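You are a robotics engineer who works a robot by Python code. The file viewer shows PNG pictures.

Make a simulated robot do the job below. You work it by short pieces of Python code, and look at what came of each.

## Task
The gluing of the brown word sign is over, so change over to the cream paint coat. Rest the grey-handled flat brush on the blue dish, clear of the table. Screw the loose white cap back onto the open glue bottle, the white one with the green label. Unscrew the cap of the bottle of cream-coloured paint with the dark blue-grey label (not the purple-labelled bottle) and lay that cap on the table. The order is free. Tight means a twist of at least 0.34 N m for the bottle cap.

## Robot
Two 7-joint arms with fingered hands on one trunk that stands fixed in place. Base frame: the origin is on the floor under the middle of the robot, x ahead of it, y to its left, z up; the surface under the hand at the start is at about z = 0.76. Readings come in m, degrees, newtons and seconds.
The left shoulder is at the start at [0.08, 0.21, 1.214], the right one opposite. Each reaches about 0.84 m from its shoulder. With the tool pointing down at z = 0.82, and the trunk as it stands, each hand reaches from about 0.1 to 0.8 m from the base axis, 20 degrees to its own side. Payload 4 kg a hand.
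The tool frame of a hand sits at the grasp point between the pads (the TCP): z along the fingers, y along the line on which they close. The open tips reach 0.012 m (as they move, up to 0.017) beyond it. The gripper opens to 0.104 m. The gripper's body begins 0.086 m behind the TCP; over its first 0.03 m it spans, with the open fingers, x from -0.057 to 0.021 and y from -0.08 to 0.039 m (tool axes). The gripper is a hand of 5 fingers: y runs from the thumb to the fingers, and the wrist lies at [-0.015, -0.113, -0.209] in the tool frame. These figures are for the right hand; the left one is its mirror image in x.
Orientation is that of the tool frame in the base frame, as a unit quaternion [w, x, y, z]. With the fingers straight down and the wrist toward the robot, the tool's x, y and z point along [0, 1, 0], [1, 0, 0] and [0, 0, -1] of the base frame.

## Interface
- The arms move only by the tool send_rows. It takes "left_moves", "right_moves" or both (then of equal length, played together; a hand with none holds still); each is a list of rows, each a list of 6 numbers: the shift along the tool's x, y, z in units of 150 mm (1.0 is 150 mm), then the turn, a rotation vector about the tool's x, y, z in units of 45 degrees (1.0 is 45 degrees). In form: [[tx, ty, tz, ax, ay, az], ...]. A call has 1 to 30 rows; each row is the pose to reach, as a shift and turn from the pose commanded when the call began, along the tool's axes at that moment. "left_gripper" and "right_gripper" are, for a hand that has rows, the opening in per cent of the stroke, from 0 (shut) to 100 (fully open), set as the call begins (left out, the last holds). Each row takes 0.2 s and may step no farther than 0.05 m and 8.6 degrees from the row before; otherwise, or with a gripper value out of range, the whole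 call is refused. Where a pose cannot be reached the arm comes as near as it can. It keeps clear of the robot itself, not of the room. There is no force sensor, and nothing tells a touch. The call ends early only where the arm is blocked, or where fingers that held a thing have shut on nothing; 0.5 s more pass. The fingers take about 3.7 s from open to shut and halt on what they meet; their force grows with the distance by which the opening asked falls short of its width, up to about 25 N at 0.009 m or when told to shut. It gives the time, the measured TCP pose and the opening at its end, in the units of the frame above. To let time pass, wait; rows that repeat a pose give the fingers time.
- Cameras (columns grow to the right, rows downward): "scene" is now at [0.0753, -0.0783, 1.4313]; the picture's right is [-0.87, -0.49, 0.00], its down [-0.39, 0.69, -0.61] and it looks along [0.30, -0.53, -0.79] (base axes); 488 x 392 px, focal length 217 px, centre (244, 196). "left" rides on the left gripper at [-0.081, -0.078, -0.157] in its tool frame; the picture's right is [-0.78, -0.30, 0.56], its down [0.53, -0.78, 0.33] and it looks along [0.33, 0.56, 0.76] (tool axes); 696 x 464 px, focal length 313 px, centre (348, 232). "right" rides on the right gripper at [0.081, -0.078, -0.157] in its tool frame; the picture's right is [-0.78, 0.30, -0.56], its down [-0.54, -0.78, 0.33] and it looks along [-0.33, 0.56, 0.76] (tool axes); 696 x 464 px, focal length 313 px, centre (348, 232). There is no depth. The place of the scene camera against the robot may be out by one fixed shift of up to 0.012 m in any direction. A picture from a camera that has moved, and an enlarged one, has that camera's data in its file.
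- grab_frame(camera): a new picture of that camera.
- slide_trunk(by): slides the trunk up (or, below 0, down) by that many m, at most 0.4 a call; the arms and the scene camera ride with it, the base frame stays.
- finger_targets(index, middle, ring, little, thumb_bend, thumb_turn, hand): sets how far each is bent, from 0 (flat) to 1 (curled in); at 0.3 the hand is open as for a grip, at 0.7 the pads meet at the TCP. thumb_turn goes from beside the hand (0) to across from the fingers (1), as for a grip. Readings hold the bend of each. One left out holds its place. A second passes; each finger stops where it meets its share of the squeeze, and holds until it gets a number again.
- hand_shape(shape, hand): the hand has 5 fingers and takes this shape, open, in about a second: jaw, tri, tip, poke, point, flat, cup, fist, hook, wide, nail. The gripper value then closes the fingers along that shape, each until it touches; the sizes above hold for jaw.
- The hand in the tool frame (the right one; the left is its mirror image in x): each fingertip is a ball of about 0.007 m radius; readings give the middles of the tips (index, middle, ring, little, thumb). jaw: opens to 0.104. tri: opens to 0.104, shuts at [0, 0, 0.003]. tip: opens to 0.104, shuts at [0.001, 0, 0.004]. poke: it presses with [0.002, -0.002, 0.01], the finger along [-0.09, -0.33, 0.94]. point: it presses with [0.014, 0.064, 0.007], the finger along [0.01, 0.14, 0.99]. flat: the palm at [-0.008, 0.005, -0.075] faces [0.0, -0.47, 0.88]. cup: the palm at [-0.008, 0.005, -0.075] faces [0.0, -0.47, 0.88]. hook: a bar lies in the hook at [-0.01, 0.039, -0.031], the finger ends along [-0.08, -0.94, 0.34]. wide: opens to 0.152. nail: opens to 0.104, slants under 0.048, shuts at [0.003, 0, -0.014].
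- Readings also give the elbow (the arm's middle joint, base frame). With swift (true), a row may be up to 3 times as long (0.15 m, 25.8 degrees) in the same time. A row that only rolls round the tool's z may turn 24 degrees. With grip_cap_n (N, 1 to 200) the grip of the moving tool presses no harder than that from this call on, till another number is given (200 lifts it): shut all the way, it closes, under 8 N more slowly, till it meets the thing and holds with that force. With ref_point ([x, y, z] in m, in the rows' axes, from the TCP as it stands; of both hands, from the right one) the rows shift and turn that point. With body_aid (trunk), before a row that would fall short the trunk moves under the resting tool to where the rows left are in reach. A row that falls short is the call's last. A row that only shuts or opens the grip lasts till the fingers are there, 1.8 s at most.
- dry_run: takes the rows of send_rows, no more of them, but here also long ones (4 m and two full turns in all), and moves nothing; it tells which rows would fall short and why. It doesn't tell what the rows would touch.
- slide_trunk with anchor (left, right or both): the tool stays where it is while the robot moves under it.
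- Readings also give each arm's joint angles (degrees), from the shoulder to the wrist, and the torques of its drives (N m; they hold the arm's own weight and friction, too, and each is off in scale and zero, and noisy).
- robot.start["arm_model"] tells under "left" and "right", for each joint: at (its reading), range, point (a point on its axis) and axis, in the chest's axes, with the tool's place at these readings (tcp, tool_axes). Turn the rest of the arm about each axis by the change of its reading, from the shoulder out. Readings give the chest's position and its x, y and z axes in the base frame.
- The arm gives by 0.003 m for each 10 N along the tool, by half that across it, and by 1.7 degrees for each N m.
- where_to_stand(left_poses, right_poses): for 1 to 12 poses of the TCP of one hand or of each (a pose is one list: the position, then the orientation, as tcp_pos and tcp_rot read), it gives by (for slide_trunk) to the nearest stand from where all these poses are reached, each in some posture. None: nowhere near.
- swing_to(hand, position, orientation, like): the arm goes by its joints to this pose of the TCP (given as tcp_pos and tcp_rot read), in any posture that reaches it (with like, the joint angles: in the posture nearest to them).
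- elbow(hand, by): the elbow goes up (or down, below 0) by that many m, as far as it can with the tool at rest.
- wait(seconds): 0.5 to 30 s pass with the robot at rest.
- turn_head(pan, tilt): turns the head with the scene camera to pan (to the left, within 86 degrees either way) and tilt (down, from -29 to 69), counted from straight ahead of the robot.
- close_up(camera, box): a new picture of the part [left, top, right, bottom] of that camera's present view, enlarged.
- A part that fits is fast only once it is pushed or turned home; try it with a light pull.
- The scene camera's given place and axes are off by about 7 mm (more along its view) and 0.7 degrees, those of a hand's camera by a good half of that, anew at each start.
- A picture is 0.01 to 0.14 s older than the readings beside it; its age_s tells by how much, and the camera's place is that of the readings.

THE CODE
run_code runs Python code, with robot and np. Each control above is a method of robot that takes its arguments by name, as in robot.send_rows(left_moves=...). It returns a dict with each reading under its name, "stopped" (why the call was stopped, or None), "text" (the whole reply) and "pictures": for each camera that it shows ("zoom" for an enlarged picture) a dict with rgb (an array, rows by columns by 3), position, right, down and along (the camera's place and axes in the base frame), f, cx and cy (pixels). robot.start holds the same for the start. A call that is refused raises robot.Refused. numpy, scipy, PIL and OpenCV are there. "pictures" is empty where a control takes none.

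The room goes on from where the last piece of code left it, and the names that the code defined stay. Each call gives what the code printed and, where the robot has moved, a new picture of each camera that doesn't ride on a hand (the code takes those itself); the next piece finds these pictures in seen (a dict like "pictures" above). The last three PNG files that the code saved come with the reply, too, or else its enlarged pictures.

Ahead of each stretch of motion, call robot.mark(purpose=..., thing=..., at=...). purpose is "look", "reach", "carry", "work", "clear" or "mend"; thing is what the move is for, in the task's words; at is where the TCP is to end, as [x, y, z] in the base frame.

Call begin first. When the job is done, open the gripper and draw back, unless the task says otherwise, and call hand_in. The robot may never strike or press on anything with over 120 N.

Request:
begin()

```text
The code runs in /workdir/runs/start0.
time: 0.0
left_tcp_pos: [0.531, -0.0786, 1.081]
left_tcp_rot: [-0.001, 0.707, 0.708, 0.0]
left_width: 0.1036
left_shape: jaw
left_bend: [0.3, 0.3, 0.3, 0.3, 0.3, 0.97]
left_fingertips: [[-0.0063, 0.058, 0.0026], [0.0108, 0.0592, 0.0042], [0.0283, 0.0607, 0.0004], [0.043, 0.0566, -0.0195], [0.0001, -0.0595, 0.0018]]
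left_joint angles: [-35.3, 61.1, -5.9, 78.6, -18.4, -108.8, 28.8]
left_joint torques: [0.34, 13.57, 0.26, 3.74, -0.29, 0.77, -0.07]
left_elbow: [0.2898, 0.0664, 1.0536]
right_tcp_pos: [0.289, -0.4434, 1.0294]
right_tcp_rot: [-0.002, 0.708, 0.707, 0.0]
right_width: 0.1037
right_shape: jaw
right_bend: [0.3, 0.3, 0.3, 0.3, 0.3, 0.97]
right_fingertips: [[0.0061, 0.0575, 0.0022], [-0.0117, 0.0587, 0.004], [-0.0282, 0.0594, -0.0001], [-0.0435, 0.0571, -0.0191], [-0.0004, -0.0593, 0.0027]]
right_joint angles: [96.9, 40.7, -32.0, 120.2, 63.9, -115.3, -18.2]
right_joint torques: [1.19, 9.01, 1.27, 2.71, 0.34, 0.85, -0.02]
right_elbow: [0.0491, -0.3896, 0.9747]
trunk travel left (down, up): [-0.589, 0.251]
chest position: [0.0013, -0.0021, 1.2124]
chest axes: [[1.0, 0.0002, -0.0019], [-0.0002, 1.0, 0.0017], [0.0019, -0.0017, 1.0]]
head pan, tilt: [-60.7, 52.4]
at 0 s; pictures: scene
```

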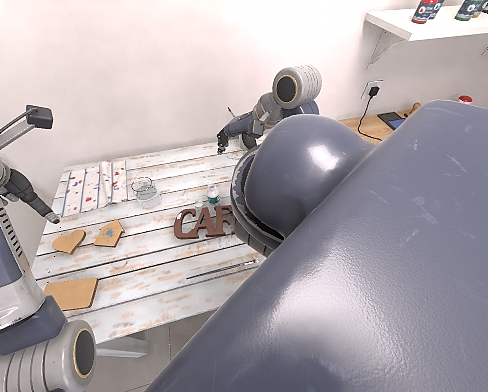

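```python
from PIL import Image
import json
def save(p,name,scale=1):
    im=Image.fromarray(np.asarray(p['rgb']).astype('uint8'))
    if scale!=1: im=im.resize((int(im.width*scale),int(im.height*scale)),Image.LANCZOS)
    im.save(name)
print(robot.start.keys())
print(robot.start['arm_model'])
L=robot.grab_frame(camera='left');R=robot.grab_frame(camera='right')
print(L['text'])
pl=L['pictures']['left'];pr=R['pictures']['right']
save(pl,'l.png',1.5);save(pr,'r.png',1.5); save(robot.start['pictures']['scene'],'s.png',2.5)
for p in (pl,pr): print({k:v for k,v in p.items() if k!='rgb'})
```

```text
dict_keys(['stopped', 'text', 'time', 'left_tcp_pos', 'left_tcp_rot', 'left_width', 'left_shape', 'left_bend', 'left_fingertips', 'left_joint angles', 'left_joint torques', 'left_elbow', 'right_tcp_pos', 'right_tcp_rot', 'right_width', 'right_shape', 'right_bend', 'right_fingertips', 'right_joint angles', 'right_joint torques', 'right_elbow', 'trunk travel left (down, up)', 'chest position', 'chest axes', 'head pan, tilt', 'pictures', 'arm_model'])
{'left': {'at': [-35.29, 61.05, -5.91, 78.63, -18.39, -108.84, 28.77], 'range': [[-107.0, 107.0], [-66.0, 124.0], [-147.0, 147.0], [2.0, 147.0], [-164.0, 164.0], [-115.0, 115.0], [-172.0, 172.0]], 'point': [[0.0775, 0.2122, 0.0699], [0.0777, 0.2121, -0.0001], [0.142, 0.1665, -0.0435], [0.2856, 0.0674, -0.1621], [0.3176, 0.0323, -0.0763], [0.4128, -0.0602, 0.0787], [0.455, -0.0603, 0.0229]], 'axis': [[-0.0019, 0.0017, 1.0], [-0.5777, -0.8162, 0.0003], [-0.7152, 0.5064, 0.4818], [-0.6152, -0.7833, -0.09], [-0.4663, 0.4535, -0.7596], [-0.3832, -0.8774, -0.2886], [-0.604, 0.0017, 0.797]], 'slides': [False, False, False, False, False, False, False], 'tcp': [0.5268, -0.0756, -0.1302], 'tool_axes': [[-0.0004, 1.0, -0.0024], [1.0, 0.0004, 0.0028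], [0.0028, -0.0024, -1.0]]}, 'right': {'at': [96.89, 40.66, -32.03, 120.16, 63.9, -115.31, -18.22], 'range': [[-107.0, 107.0], [-66.0, 124.0], [-147.0, 147.0], [2.0, 147.0], [-164.0, 164.0], [-115.0, 115.0], [-172.0, 172.0]], 'point': [[0.0775, -0.2078, 0.0706], [0.0777, -0.2079, 0.0006], [0.0708, -0.2663, -0.0676], [0.0457, -0.3884, -0.2378], [0.0834, -0.397, -0.1477], [0.1704, -0.4543, 0.0278], [0.2127, -0.4544, -0.028]], 'axis': [[0.0019, -0.0017, -1.0], [-0.9928, 0.1199, -0.0021], [-0.0767, -0.6482, -0.7576], [-0.8905, -0.2973, 0.3444], [0.4262, -0.2805, 0.86], [-0.2489, -0.9504, -0.1866], [0.6039, -0.0017, -0.797]], 'slides': [False, False, False, False, False, False, False], 'tcp': [0.2844, -0.4397, -0.1812], 'tool_axes': [[-0.0003, 1.0, -0.0024], [1.0, 0.0003, 0.0027], [0.0027, -0.0024, -1.0]]}}
taken
{'position': array([ 0.453 , -0.1604,  1.2379]), 'right': array([-0.296 , -0.7757, -0.5575]), 'down': array([-0.7782,  0.5343, -0.3301]), 'along': array([ 0.5539,  0.3361, -0.7617]), 'f': 312.9, 'cx': 348.0, 'cy': 232.0, 'age_s': 0.029}
{'position': array([ 0.2112, -0.3617,  1.1874]), 'right': array([ 0.2958, -0.7767,  0.5561]), 'down': array([-0.7782, -0.5336, -0.3314]), 'along': array([ 0.5541, -0.3347, -0.7622]), 'f': 312.9, 'cx': 348.0, 'cy': 232.0, 'age_s': 0.026}
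at 0 s; pictures: l.png, r.png, s.png
```

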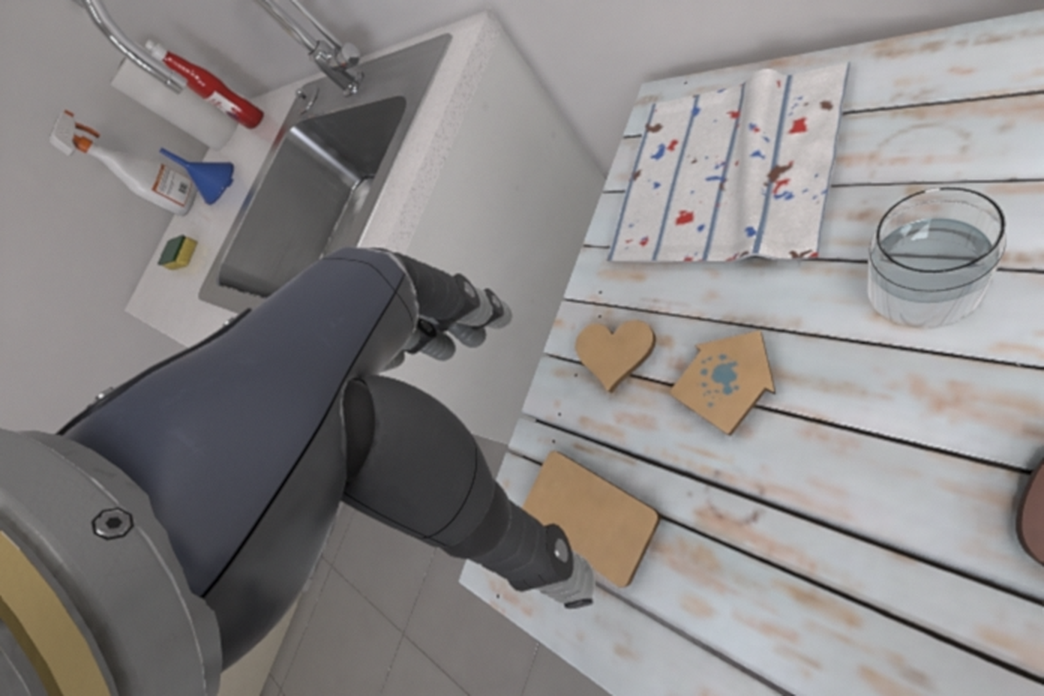

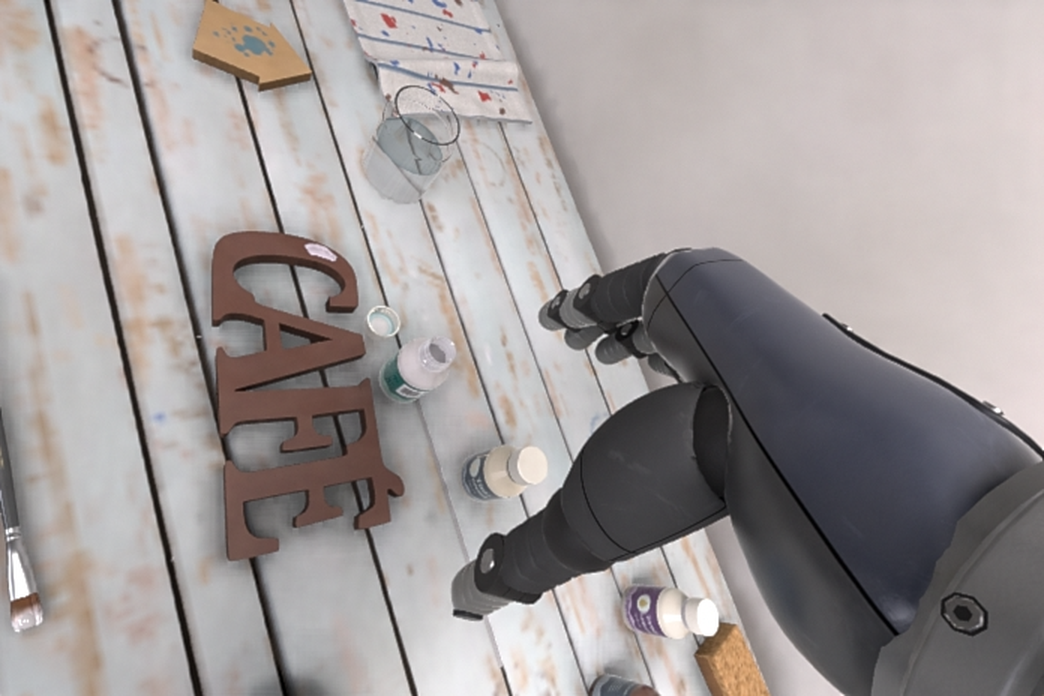

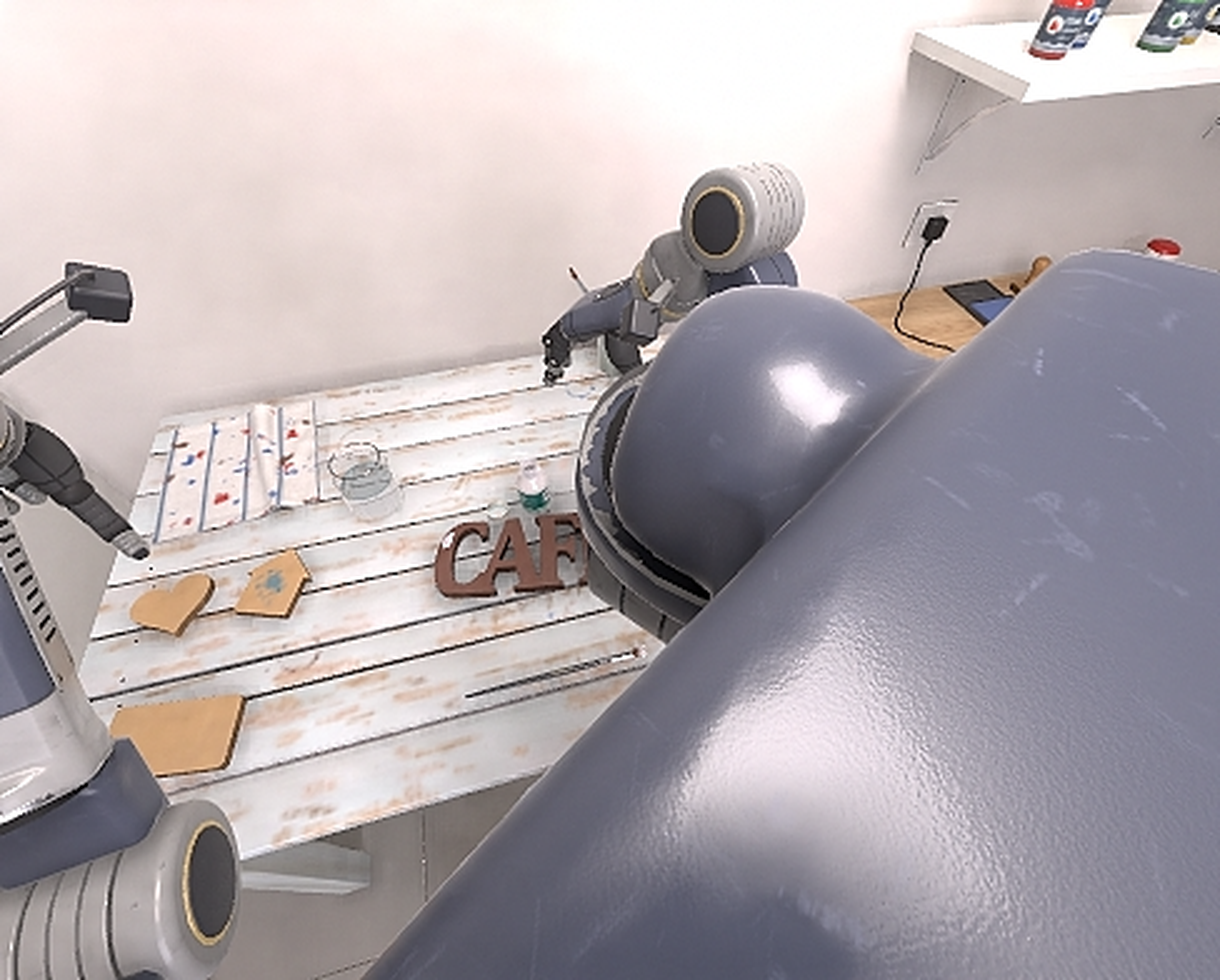

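```python
import cv2
from scipy.spatial.transform import Rotation as Rot
from PIL import ImageDraw
np.set_printoptions(precision=4,suppress=True,linewidth=150)
def ray(p,u,v):
    d=np.array(p['along'])+np.array(p['right'])*(u-p['cx'])/p['f']+np.array(p['down'])*(v-p['cy'])/p['f']
    return np.array(p['position']),d/np.linalg.norm(d)
def onz(p,u,v,z=0.76):
    o,d=ray(p,u,v);return o+d*(z-o[2])/d[2]
def proj(p,X):
    X=np.asarray(X,float)-np.array(p['position'])
    z=X@np.array(p['along'])
    return np.stack([p['cx']+p['f']*(X@np.array(p['right']))/z,p['cy']+p['f']*(X@np.array(p['down']))/z],-1)
def tri(*obs):
    A=np.zeros((3,3));b=np.zeros(3);rs=[]
    for p,u,v in obs:
        o,d=ray(p,u,v);M=np.eye(3)-np.outer(d,d);A+=M;b+=M@o;rs.append((o,M))
    X=np.linalg.solve(A,b)
    return X,[round(float(np.linalg.norm(M@(X-o))),4) for o,M in rs]
def ortho(p,xr=(-0.3,0.9),yr=(-1.0,0.2),z=0.76,res=0.0012,step=0.1):
    xs=np.arange(xr[1],xr[0],-res);ys=np.arange(yr[1],yr[0],-res)
    X,Y=np.meshgrid(xs,ys,indexing='ij')
    P=np.stack([X,Y,np.full_like(X,z)],-1)
    uv=proj(p,P).astype('float32')-0.5
    back=((P-np.array(p['position']))@np.array(p['along']))<0
    uv[back]=-100
    im=cv2.remap(np.asarray(p['rgb']).astype('uint8'),uv[...,0],uv[...,1],cv2.INTER_CUBIC)
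    im=Image.fromarray(im);d=ImageDraw.Draw(im)
    for x in np.arange(np.ceil(xr[0]/step)*step,xr[1],step):
        r=(xr[1]-x)/res;d.line([(0,r),(im.width,r)],fill=(0,200,0));d.text((2,r),'x%.2f'%x,fill=(255,0,0))
    for y in np.arange(np.ceil(yr[0]/step)*step,yr[1],step):
        c=(yr[1]-y)/res;d.line([(c,0),(c,im.height)],fill=(0,200,0));d.text((c,2),'y%.2f'%y,fill=(255,0,0))
    return im
ps=robot.start['pictures']['scene']
ortho(pr).save('o1.png');ortho(ps).save('o2.png')
z1=robot.close_up(camera='right',box=[230,190,380,345])['pictures']['zoom']
print({k:v for k,v in z1.items() if k!='rgb'},z1['rgb'].shape)
save(z1,'z1.png',2)
```

```text
{'position': array([ 0.2112, -0.3617,  1.1874]), 'right': array([ 0.2958, -0.7767,  0.5561]), 'down': array([-0.7782, -0.5336, -0.3314]), 'along': array([ 0.5541, -0.3347, -0.7622]), 'f': 936.6, 'cx': 476.7, 'cy': 125.7, 'age_s': 0.026} (464, 696, 3)
at 0 s; pictures: o1.png, o2.png, z1.png
```

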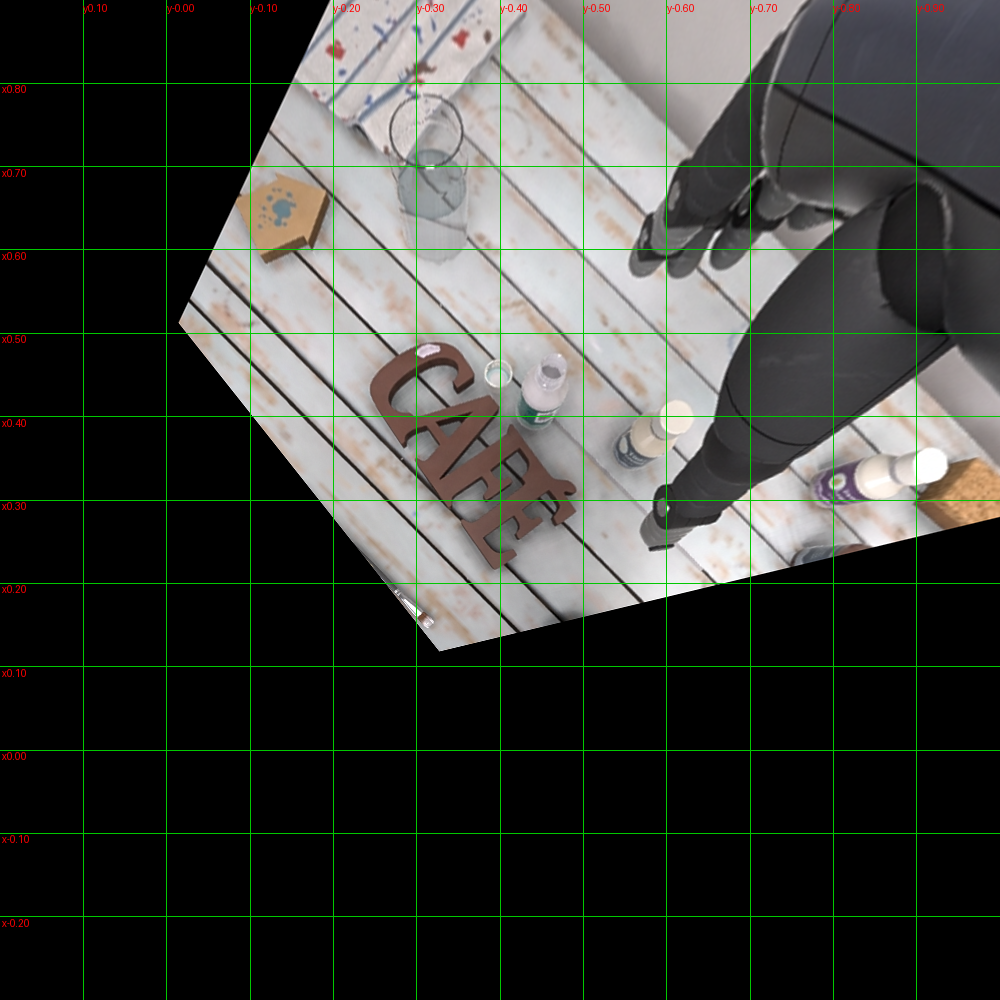

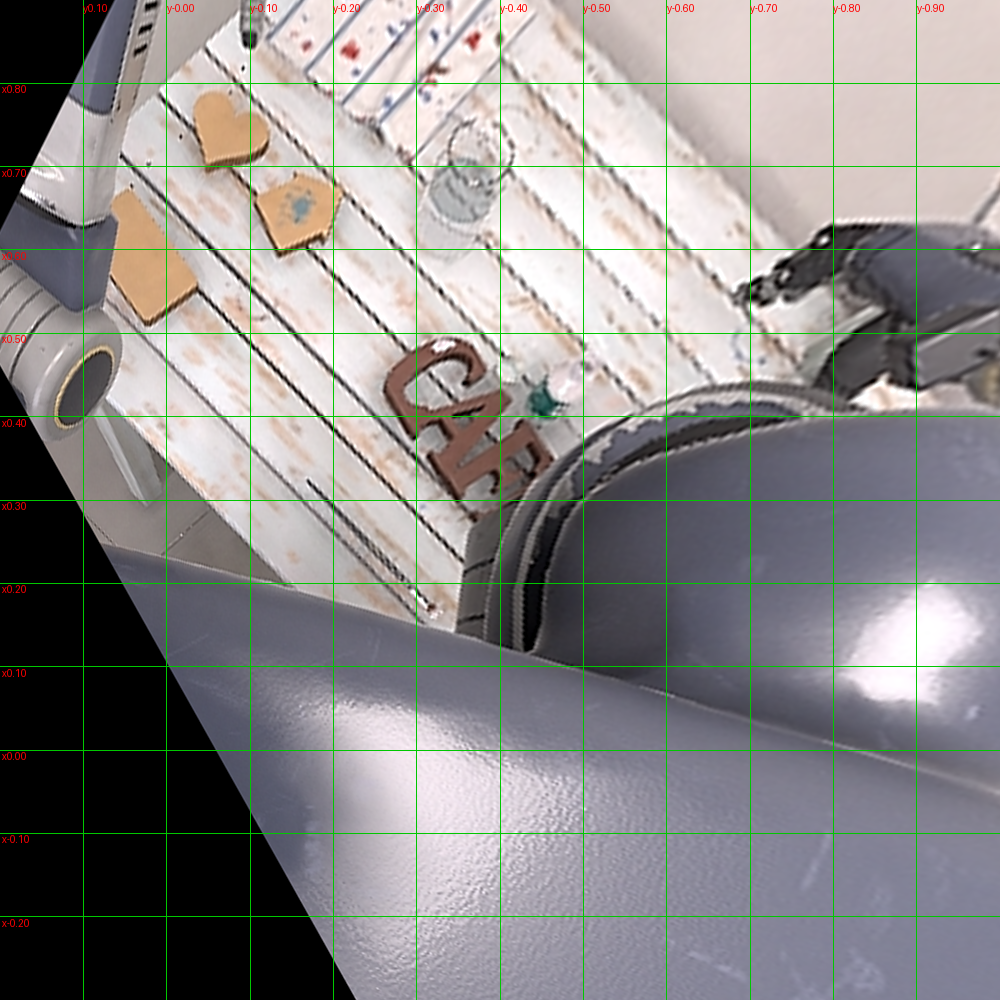

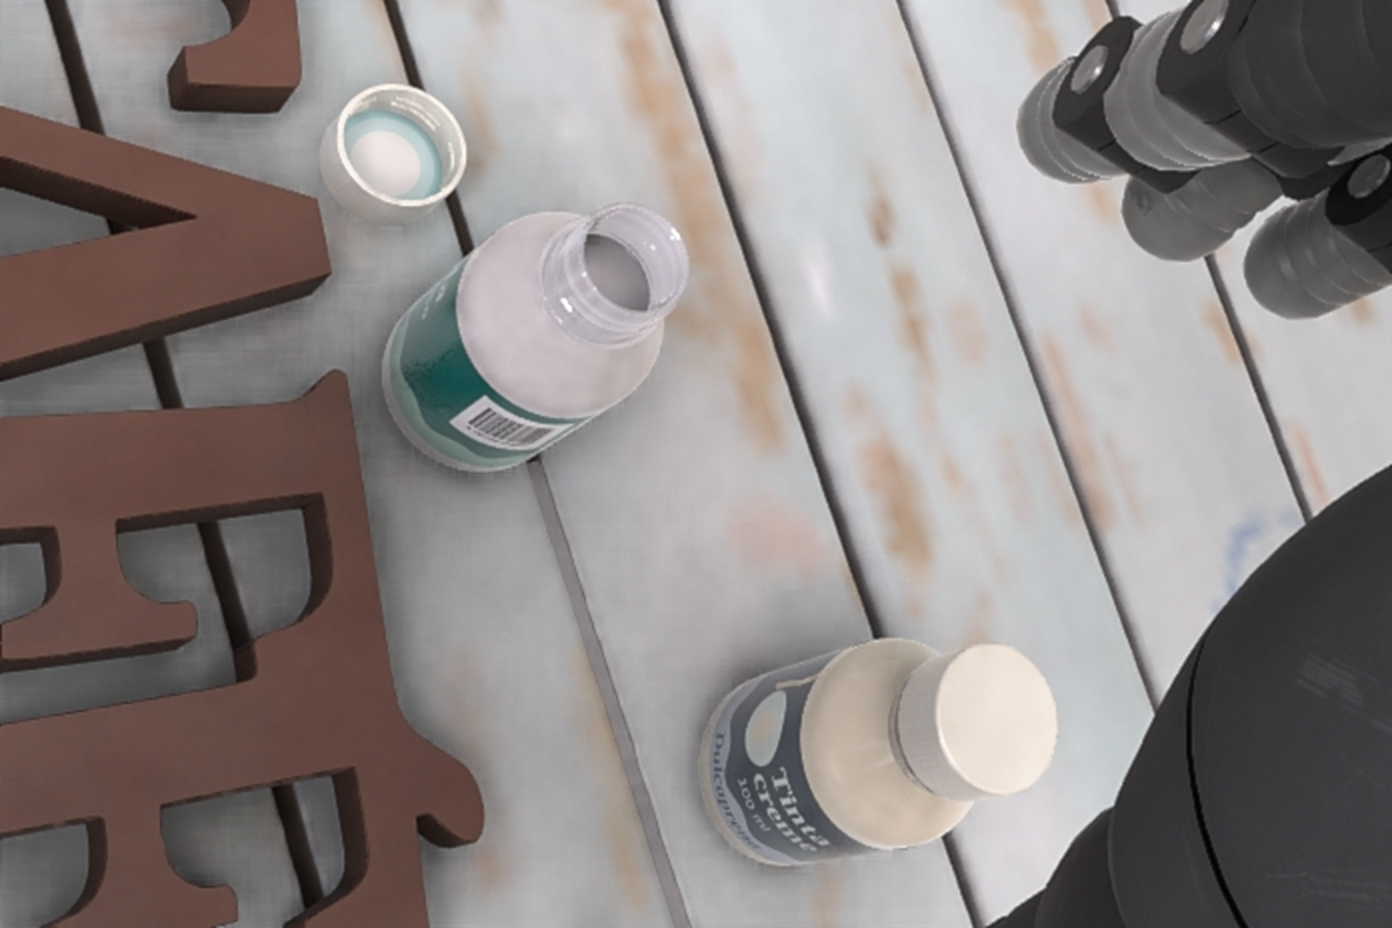

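```python
from scipy.optimize import least_squares
AM=robot.start['arm_model']
def q2R(q): return Rot.from_quat([q[1],q[2],q[3],q[0]]).as_matrix()
def R2q(R):
    q=Rot.from_matrix(R).as_quat();return [float(q[3]),float(q[0]),float(q[1]),float(q[2])]
def fk(h,q,chest=None,full=False):
    m=AM[h];R=np.eye(3);t=np.zeros(3);pts=[];axs=[]
    for i in range(7):
        p=np.array(m['point'][i]);a=np.array(m['axis'][i]);a=a/np.linalg.norm(a)
        pts.append(R@p+t);axs.append(R@a)
        th=np.radians(q[i]-m['at'][i]);K=np.array([[0,-a[2],a[1]],[a[2],0,-a[0]],[-a[1],a[0],0]])
        Ri=np.eye(3)+np.sin(th)*K+(1-np.cos(th))*K@K
        t=R@(p-Ri@p)+t;R=R@Ri
    C=np.array(robot.start['chest axes']).T
    c=np.array(robot.start['chest position']) if chest is None else np.array(chest)
    P=C@(R@np.array(m['tcp'])+t)+c;RR=C@R@np.array(m['tool_axes']).T
    if full: return P,RR,np.array(pts)@C.T+c,np.array(axs)@C.T
    return P,RR
for h in('left','right'):
    P,RR,pts,axs=fk(h,robot.start[h+'_joint angles'],full=True);print(P,RR,pts,sep='\n')
zb=robot.close_up(camera='right',box=[225,195,341,273])['pictures']['zoom'];save(zb,'zb.png',2)
zc=robot.close_up(camera='right',box=[280,277,396,354])['pictures']['zoom'];save(zc,'zc.png',2)
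zs=robot.close_up(camera='scene',box=[165,170,246,235])['pictures']['zoom'];save(zs,'zs.png',2)
```

```text
[ 0.5281 -0.0776  1.0815]
[[-0.0009  1.      0.0018]
 [ 1.      0.0009 -0.0015]
 [-0.0015  0.0018 -1.    ]]
[[ 0.0789  0.21    1.2825]
 [ 0.079   0.21    1.2125]
 [ 0.1432  0.1645  1.169 ]
 [ 0.2867  0.0655  1.0501]
 [ 0.3188  0.0303  1.1358]
 [ 0.4143 -0.0624  1.2905]
 [ 0.4564 -0.0624  1.2347]]
[ 0.2854 -0.4416  1.0302]
[[ 0.0001  1.      0.0014]
 [ 1.     -0.0001 -0.0019]
 [-0.0019  0.0014 -1.    ]]
[[ 0.079  -0.21    1.2825]
 [ 0.079  -0.21    1.2125]
 [ 0.072  -0.2683  1.1443]
 [ 0.0466 -0.3902  0.974 ]
 [ 0.0844 -0.3989  1.064 ]
 [ 0.1717 -0.4563  1.2394]
 [ 0.2139 -0.4563  1.1835]]
at 0 s; pictures: zb.png, zc.png, zs.png
```

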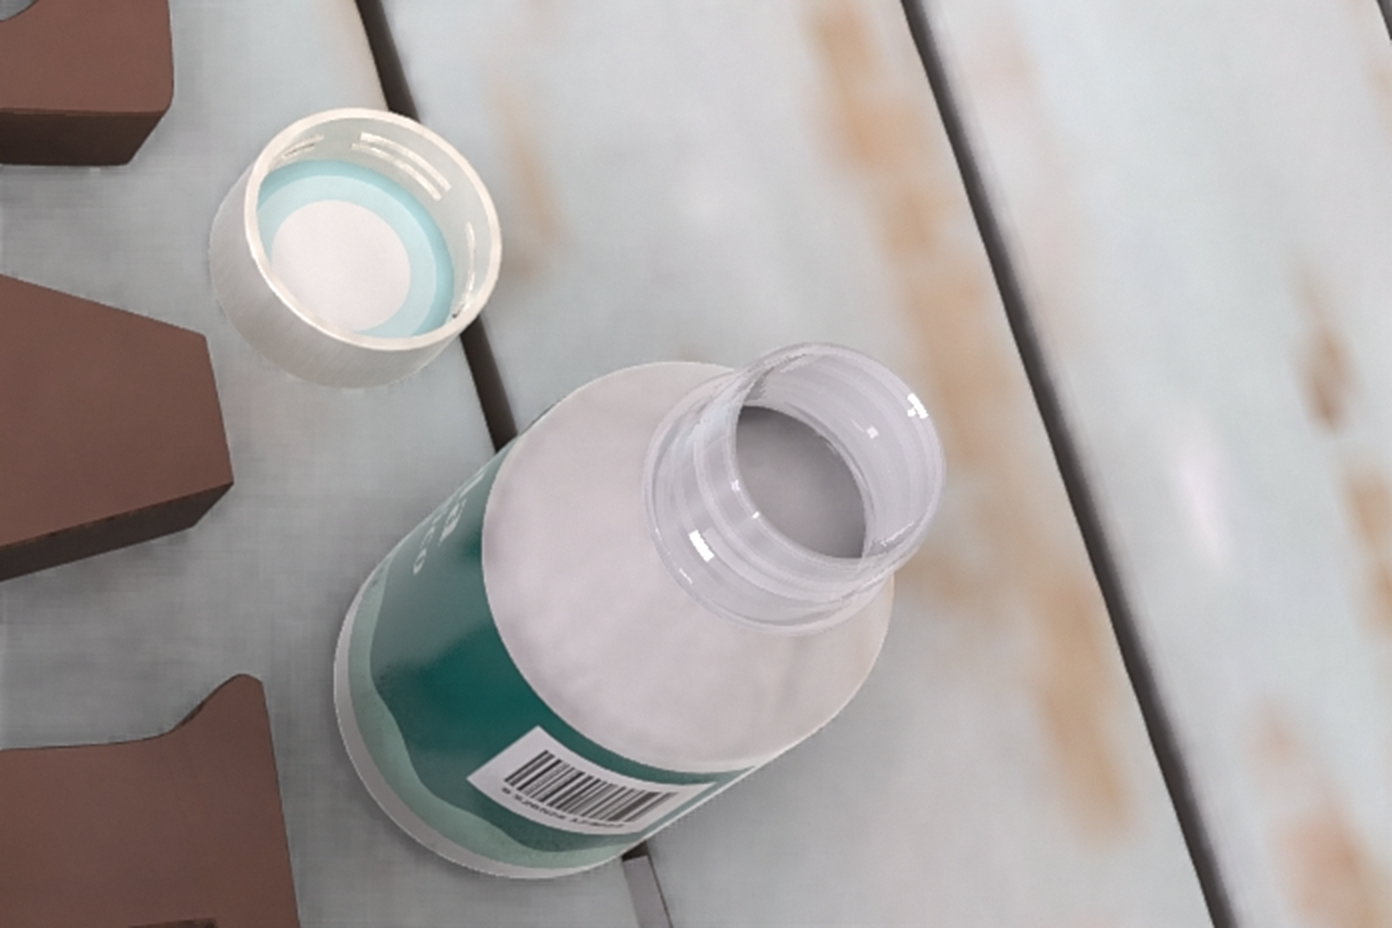

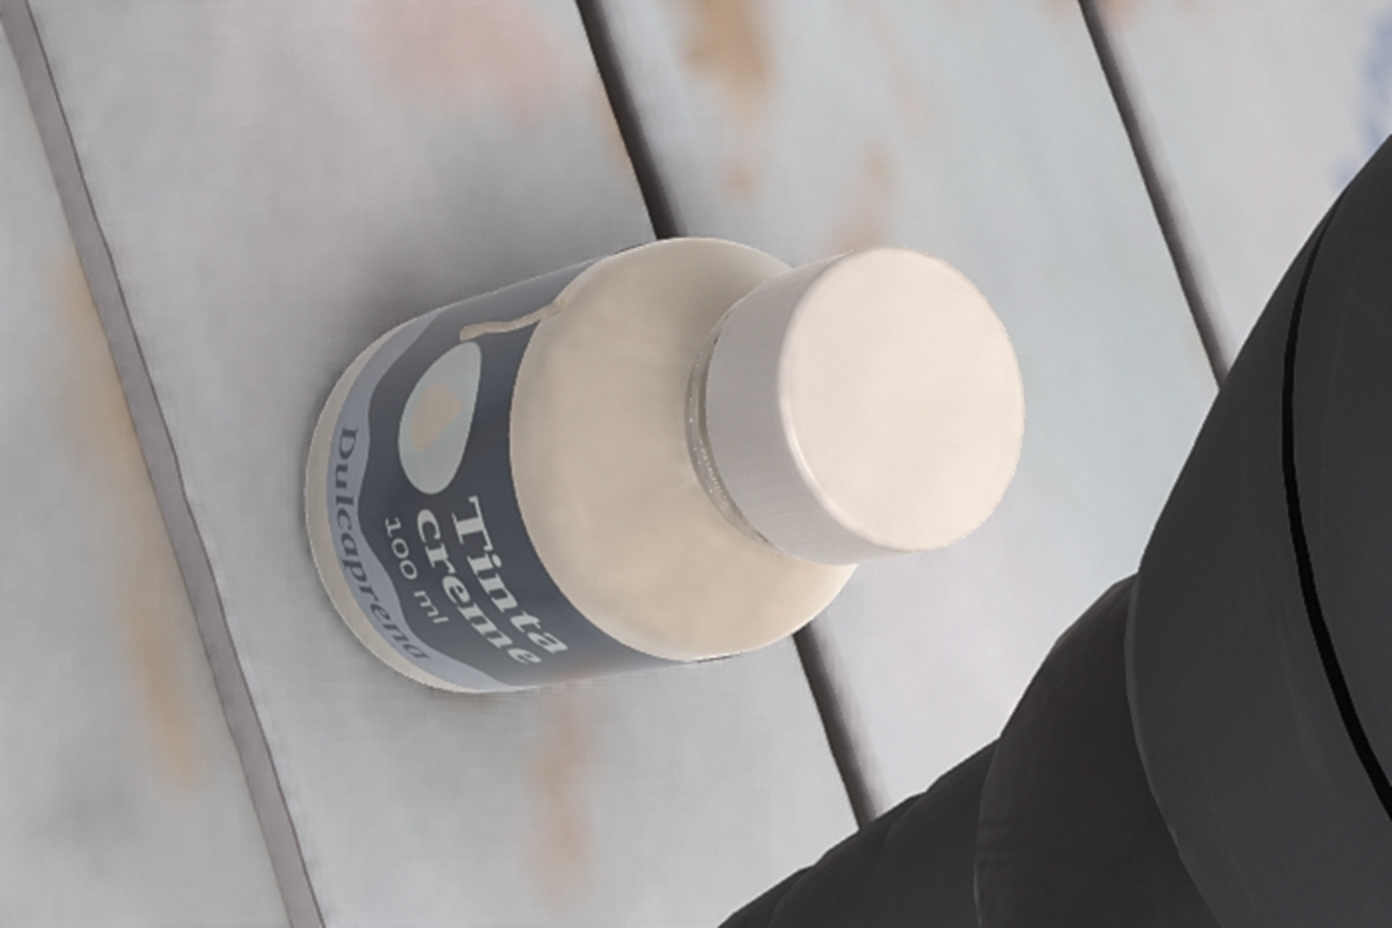

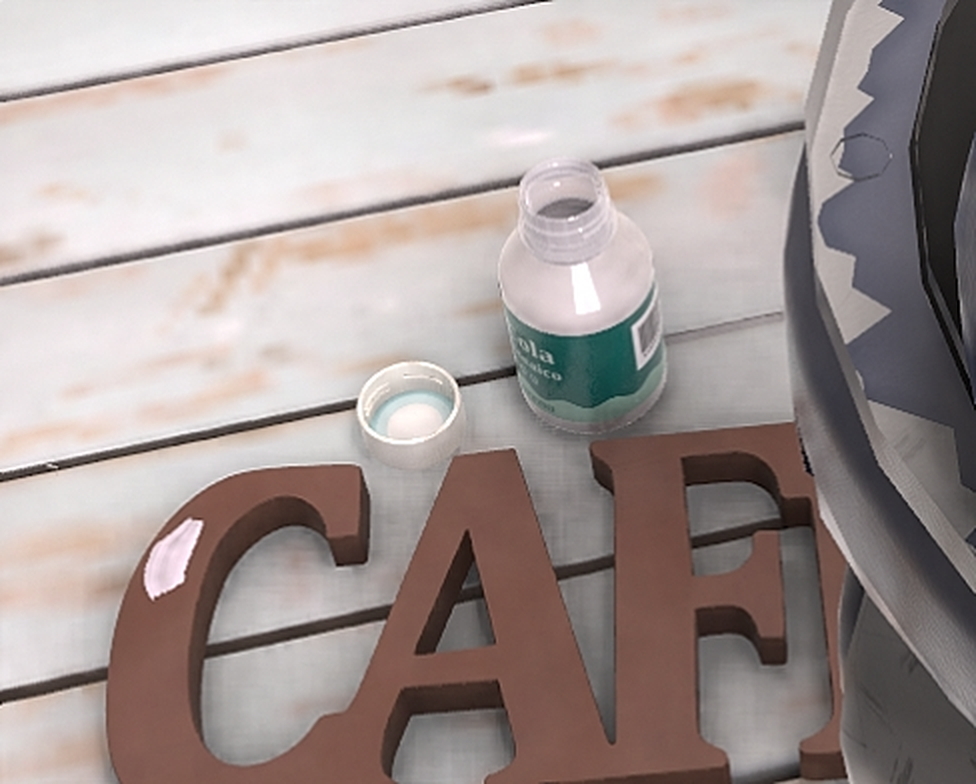

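```python
def circ(c,r,n=90):
    a=np.linspace(0,2*np.pi,n);return np.array(c)+r*np.stack([np.cos(a),np.sin(a),0*a],-1)
def fitc(p,pts,z,s=2):
    P=np.array([onz(p,u/s,v/s,z)[:2] for u,v in pts])
    f=lambda x:np.linalg.norm(P-x[:2],axis=1)-x[2]
    r=least_squares(f,[*P.mean(0),0.02]);return r.x,np.abs(r.fun).max()
def fitstack(p,rings,z0=0.76,s=2,guess=None):
    # coaxial rings; first one at z0
    def f(x):
        out=[]
        for i,pts in enumerate(rings):
            z=z0 if i==0 else x[2+len(rings)+i-1]
            P=np.array([onz(p,u/s,v/s,z)[:2] for u,v in pts])
            out+=list(np.linalg.norm(P-x[:2],axis=1)-x[2+i])
        return out
    c=fitc(p,rings[0],z0,s)[0]
    r=least_squares(f,[c[0],c[1]]+[0.02]*len(rings)+[z0+0.04]*(len(rings)-1))
    return r.x,np.abs(r.fun).max()
gb=[(352,602),(334,680),(350,755),(400,826),(470,869),(530,879),(590,868)]
gl=[(500,455),(483,540),(500,625),(550,700),(620,752),(690,772),(750,768)]
gt=[(812,343),(880,364),(930,420),(945,480),(925,540),(870,571),(800,555),(745,505),(722,440),(745,375)]
print('glue',fitstack(zb,[gb,gl,gt],0.762))
cb=[(390,330),(335,390),(305,490),(322,580),(370,650),(430,685),(480,692)]
cl=[(600,262),(540,320),(510,420),(525,520),(580,612),(640,652),(690,661)]
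ct=[(885,247),(960,280),(1010,350),(1024,420),(1000,505),(920,551),(840,515),(790,440),(779,370),(810,285)]
print('cream',fitstack(zc,[cb,cl,ct],0.762))
kb=[(222,205),(209,255),(225,315),(275,365),(345,388),(400,378)]
kt=[(350,108),(430,128),(485,185),(502,245),(475,315),(400,350),(320,335),(262,280),(244,215),(275,137)]
print('cap',fitstack(zb,[kb,kt],0.761))
print(tri((zb,373/2,229/2),(zs,409/2,403/2)),tri((zb,833/2,457/2),(zs,561/2,191/2)))
for n,(u,v) in dict(A1=(205,336),A2=(232,483),C1=(165,110),F=(260,680)).items(): print(n,onz(zb,u/2,v/2,0.776))
print('Cbottom',onz(zb,130/2,164/2,0.76),'A2b',onz(zb,193/2,527/2,0.76))
print(tri((zb,205/2,336/2),(zs,457/2,455/2)),tri((zb,232/2,483/2),(zs,516/2,449/2)))
zs2=robot.close_up(camera='scene',box=[182,237,266,304])['pictures']['zoom'];save(zs2,'zs.png',2)
zr2=robot.close_up(camera='right',box=[0,260,250,464])['pictures']['zoom'];save(zr2,'zr.png',1.5)
ortho(pl,xr=(0.2,1.1),yr=(-0.6,0.4)).save('o1.png')
```

```text
glue (array([ 0.4065, -0.4414,  0.0232,  0.0244,  0.0126,  0.8156,  0.8527]), np.float64(0.00045666667529236163))
cream (array([ 0.3577, -0.5551,  0.0231,  0.0235,  0.0157,  0.8131,  0.8561]), np.float64(0.0006383503246136495))
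cap (array([ 0.4436, -0.3961,  0.0157,  0.016 ,  0.7752]), np.float64(0.000326943124079819))
(array([ 0.4353, -0.3945,  0.7947]), [0.0025, 0.0025]) (array([ 0.4001, -0.438 ,  0.8679]), [0.0025, 0.0025])
A1 [ 0.4189 -0.3861  0.776 ]
A2 [ 0.4045 -0.3975  0.776 ]
C1 [ 0.4416 -0.3684  0.776 ]
F [ 0.3852 -0.4115  0.776 ]
Cbottom [ 0.4416 -0.3688  0.76  ] A2b [ 0.4045 -0.3976  0.76  ]
(array([ 0.4102, -0.3847,  0.7982]), [0.0023, 0.0023]) (array([ 0.397 , -0.3955,  0.7973]), [0.0022, 0.0022])
at 0 s; pictures: zs.png, zr.png, o1.png
```

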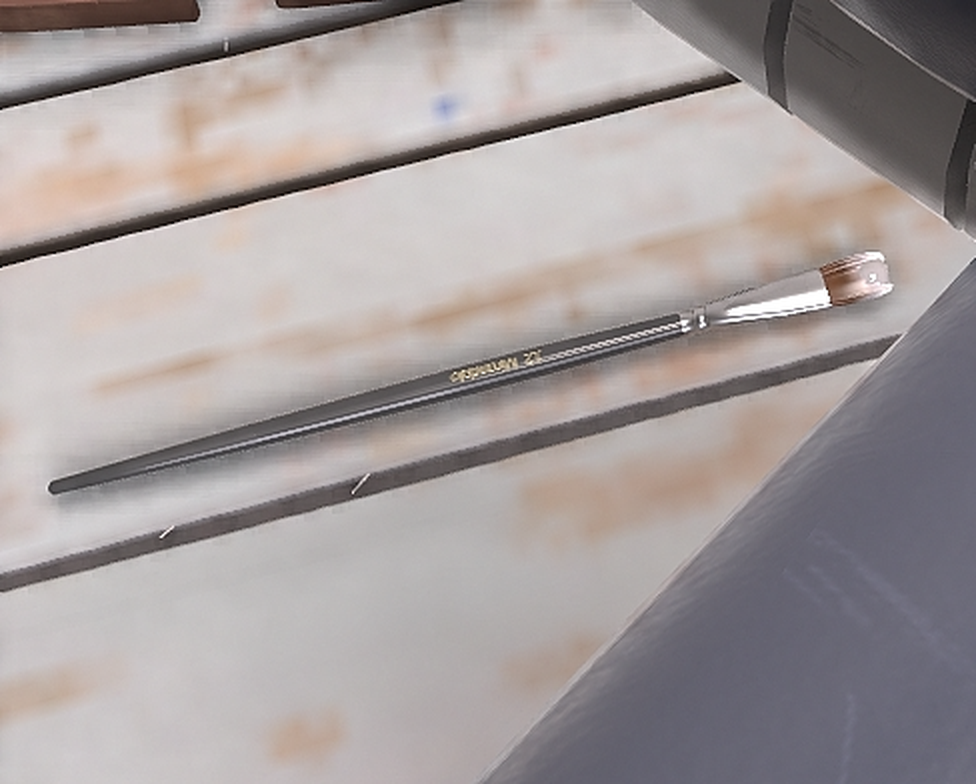

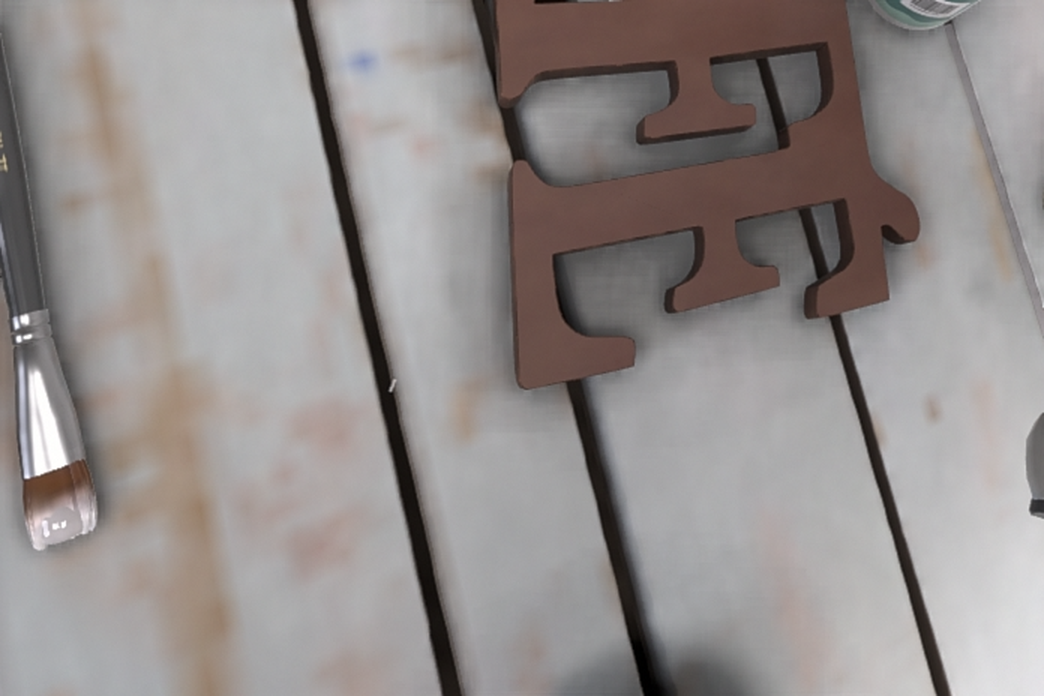

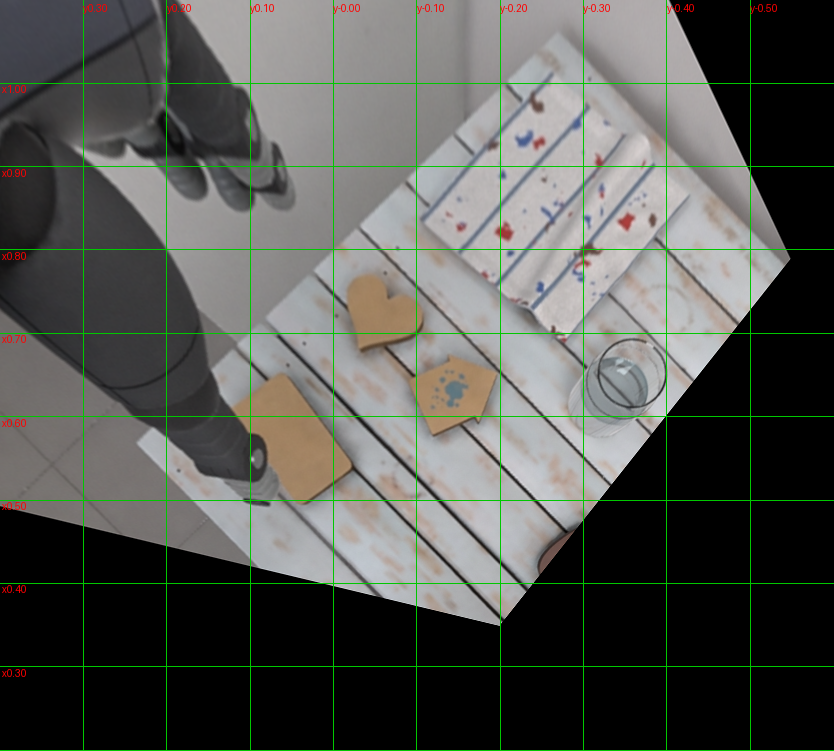

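```python
from scipy.spatial.transform import Slerp
S=dict(robot.start)
def Rz(a): return Rot.from_euler('z',a,degrees=True).as_matrix()
R0=np.array([[0,1,0],[1,0,0],[0,0,-1.]]).T
def Rdown(az): return Rz(az)@R0
def meas(h): return np.array(S[h+'_tcp_pos']),q2R(S[h+'_tcp_rot'])
CMD={h:meas(h) for h in('left','right')}
def ik(h,P,R,q0=None,chest=None,w=0.002):
    if chest is None: chest=S['chest position']
    q0=np.array(S[h+'_joint angles'] if q0 is None else q0,float)
    rg=np.array(AM[h]['range']);q0=np.clip(q0,rg[:,0]+.5,rg[:,1]-.5)
    def f(q):
        p,r=fk(h,q,chest)
        return np.r_[(p-P)*10,Rot.from_matrix(r@R.T).as_rotvec()*2,np.radians(q-q0)*w*10]
    r=least_squares(f,q0,bounds=(rg[:,0],rg[:,1]),x_scale=50,max_nfev=60)
    return r.x,np.linalg.norm(r.fun[:3])/10,np.degrees(np.linalg.norm(r.fun[3:6])/2)
def dense(start,wps,blend=0.0):
    pts=[start]+list(wps);Ps=[];Qs=[]
    for (p0,r0),(p1,r1) in zip(pts[:-1],pts[1:]):
        p0=np.array(p0,float);p1=np.array(p1,float)
        rv=Rot.from_matrix(r1@r0.T).as_rotvec()
        n=max(2,int(max(np.linalg.norm(p1-p0)/0.001,np.degrees(np.linalg.norm(rv))/0.2)))
        t=np.arange(n)/n
        Ps+=list(p0+np.outer(t,p1-p0));Qs+=list((Rot.from_rotvec(np.outer(t,rv))*Rot.from_matrix(r0)).as_quat())
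    Ps.append(np.array(pts[-1][0],float));Qs.append(Rot.from_matrix(pts[-1][1]).as_quat())
    Ps=np.array(Ps);Qs=np.array(Qs)
    for i in range(1,len(Qs)):
        if Qs[i]@Qs[i-1]<0: Qs[i]*=-1
    k=int(blend/0.001)
    if k:
        A=np.c_[Ps,Qs];B=A.copy();n=len(A)
        for i in range(n):
            j=min(k,i,n-1-i);B[i]=A[i-j:i+j+1].mean(0)
        Ps,Qs=B[:,:3],B[:,3:]
    return Ps,Rot.from_quat(Qs)
def path(start,wps,v=0.04,w=7.5,blend=0.03,n=None,ease=True):
    Ps,Rs=dense(start,wps,blend)
    c=np.r_[0,np.cumsum(np.maximum(np.linalg.norm(np.diff(Ps,axis=0),axis=1)/v,np.degrees((Rs[1:]*Rs[:-1].inv()).magnitude())/w))]
    need=max(1,int(np.ceil(c[-1]+(1 if ease and c[-1]>1.5 else 0))))
    n=need if n is None else max(n,need)
    wt=np.ones(n)
    if ease and c[-1]>1.5: wt[0]=wt[-1]=0.5
    s=np.cumsum(wt)/wt.sum()*c[-1]
    idx=np.minimum(np.searchsorted(c,s),len(c)-1);idx[-1]=len(c)-1
    return [(Ps[i],Rs[i].as_matrix()) for i in idx]
def torows(base,poses):
    p0,r0=base
    return [[float(x) for x in np.r_[r0.T@(np.array(p)-p0)/0.15,np.degrees(Rot.from_matrix(r0.T@r).as_rotvec())/45]] for p,r in poses]
def upd(r):
    S.update({k:v for k,v in r.items() if k!='pictures'});return r
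def show(hs=('left','right')):
    print('t',S['time'],'stopped',S['stopped'],'chest',S['chest position'])
    for h in hs:
        p,r=meas(h);print(h,p,'err mm',np.round((p-CMD[h][0])*1000,1),'deg',np.round(np.degrees(Rot.from_matrix(r@CMD[h][1].T).as_rotvec()),2),'w',S[h+'_width'],'bend',S[h+'_bend'])
        print('   q',S[h+'_joint angles'],'tau',S[h+'_joint torques'],'elbow',S[h+'_elbow'])
def play(left=None,right=None,quiet=False,**kw):
    ps={h:list(x) for h,x in(('left',left),('right',right)) if x is not None}
    n=max(len(x) for x in ps.values())
    for h in ps: ps[h]+= [ps[h][-1]]*(n-len(ps[h]))
    for i in range(0,n,30):
        a={h+'_moves':torows(CMD[h],x[i:i+30]) for h,x in ps.items()}
        r=upd(robot.send_rows(**a,**kw))
        for h,x in ps.items(): CMD[h]=(np.array(x[i:i+30][-1][0],float),x[i:i+30][-1][1])
        if r['stopped']:
            print('STOPPED',r['stopped']);print(r['text'][:600]);show(tuple(ps))
            for h in ps: CMD[h]=meas(h)
            return r
    if not quiet: show(tuple(ps))
    return r
def dry(left=None,right=None):
    ps={h:list(x) for h,x in(('left',left),('right',right)) if x is not None}
    n=max(len(x) for x in ps.values())
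    for h in ps: ps[h]+= [ps[h][-1]]*(n-len(ps[h]))
    r=robot.dry_run(**{h+'_moves':torows(CMD[h],x) for h,x in ps.items()});print(r['text']);return r
tip=onz(zr2,65/1.5,543/1.5,0.764);fer=onz(zr2,30/1.5,315/1.5,0.765)
print(tip,fer,[onz(zs2,u/2,v/2,0.765) for u,v in((890,270),(682,324),(48,489))])
for dz in(0,0.1,0.2):
  for z in (0.77,0.87,0.93):
    ch=np.array(S['chest position'])+[0,0,dz]
    q,e,a=ik('right',np.array([0.22,-0.245,z]),Rdown(-46),chest=ch);print(dz,z,q.round(),round(e,4),round(a,1),fk('right',q,ch,True)[2][3])
r=dry(right=[([0.25,-0.30,0.92],Rdown(-46)),([0.22,-0.245,0.85],Rdown(-46)),([0.22,-0.245,0.77],Rdown(-46))]);print(r.keys())
print(robot.where_to_stand(right_poses=[[0.22,-0.245,z]+R2q(Rdown(-46)) for z in(0.77,0.87)])['text'])
```

```text
[ 0.1502 -0.3171  0.764 ] [ 0.1925 -0.2762  0.765 ] [array([ 0.1601, -0.3246,  0.765 ]), array([ 0.2019, -0.2841,  0.765 ]), array([ 0.3227, -0.1669,  0.765 ])]
0 0.77 [ 72. -66. -16. 125.  -2. -25. -23.] 0.0002 0.1 [-0.0135  0.0564  1.108 ]
0 0.87 [ 47. -66. -26. 144. -36. -46.  20.] 0.0002 0.1 [-0.121  -0.0118  1.1068]
0 0.93 [ 17. -41. -41. 147. -60. -89.  46.] 0.0192 5.3 [-0.1218 -0.1605  0.9941]
0.1 0.77 [ 82. -56. -12. 104.  28. -18. -57.] 0.0 0.0 [0.0377 0.0467 1.1614]
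0.1 0.87 [ 72. -66. -16. 125.  -2. -25. -23.] 0.0002 0.1 [-0.0135  0.0564  1.208 ]
0.1 0.93 [ 53. -66. -21. 137. -29. -37.  13.] 0.0002 0.1 [-0.0972  0.0099  1.2074]
0.2 0.77 [ 70. -41. -13.  79.  35.  -4. -51.] 0.0 0.0 [ 0.0034 -0.0123  1.1988]
0.2 0.87 [ 82. -56. -12. 104.  28. -18. -57.] 0.0 0.0 [0.0377 0.0467 1.2614]
0.2 0.93 [ 85. -64. -13. 117.  22. -24. -54.] 0.0 0.0 [0.0483 0.067  1.2994]
right hand would fall short: row 1, 2, 3 (row 1: the arm would meet the robot's body; short by 0.085 m and 21.0 degrees; another posture of the arm reaches the last pose; with body_aid the robot looks for a place from which the rows are in reach)
right fingertips at the last pose, as now bent (base frame): [[0.263, -0.282, 0.768], [0.252, -0.295, 0.767], [0.24, -0.306, 0.771], [0.227, -0.315, 0.79], [0.178, -0.202, 0.768]]
dict_keys(['stopped', 'text', 'right hand would fall short', 'right fingertips at the last pose, as now bent (base frame)', 'pictures'])
by: 0.1
at 0 s; pictures: scene
```

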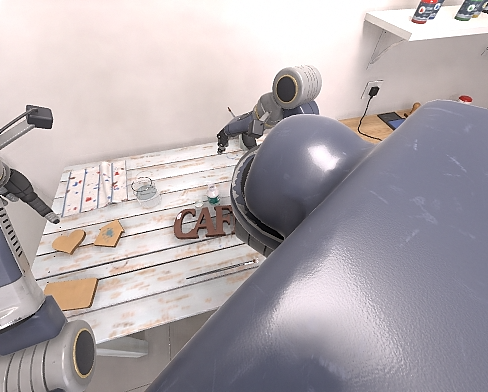

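```python
def rotax(a,th):
    K=np.array([[0,-a[2],a[1]],[a[2],0,-a[0]],[-a[1],a[0],0]]);return np.eye(3)+np.sin(th)*K+(1-np.cos(th))*K@K
Z0={h:fk(h,np.zeros(7),[0,0,0],True) for h in('left','right')}
for h in Z0: print(h,*Z0[h],sep='\n')
```

```text
left
[ 0.0422  0.1971 -0.8353]
[[-0.0001  0.7987 -0.6018]
 [ 1.      0.0001 -0.0001]
 [-0.     -0.6018 -0.7987]]
[[ 0.0776  0.2121  0.0701]
 [ 0.0776  0.2122  0.0001]
 [ 0.0776  0.2121 -0.0899]
 [ 0.0576  0.2121 -0.2999]
 [ 0.0776  0.2121 -0.3959]
 [ 0.0776  0.2121 -0.6   ]
 [ 0.0775  0.2121 -0.6699]]
[[-0.     -0.      1.    ]
 [ 0.0002 -1.      0.    ]
 [-0.0001  0.      1.    ]
 [ 0.0001 -1.     -0.    ]
 [-0.     -0.      1.    ]
 [ 0.0002 -1.     -0.    ]
 [ 0.      0.      1.    ]]
right
[ 0.0424 -0.1928 -0.8354]
[[-0.0004  0.7987 -0.6018]
 [ 1.      0.0003 -0.0002]
 [ 0.     -0.6018 -0.7987]]
[[ 0.0777 -0.2079  0.0701]
 [ 0.0776 -0.2078  0.0001]
 [ 0.0777 -0.2078 -0.09  ]
 [ 0.0577 -0.2079 -0.3   ]
 [ 0.0778 -0.2079 -0.3959]
 [ 0.0777 -0.2079 -0.6   ]
 [ 0.0778 -0.2079 -0.67  ]]
[[ 0.      0.     -1.    ]
 [ 0.0003 -1.     -0.    ]
 [ 0.0001 -0.     -1.    ]
 [ 0.0004 -1.     -0.0001]
 [ 0.0001  0.     -1.    ]
 [ 0.0004 -1.     -0.0001]
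 [-0.      0.     -1.    ]]
at 0 s; pictures: none, as the robot has not moved
```

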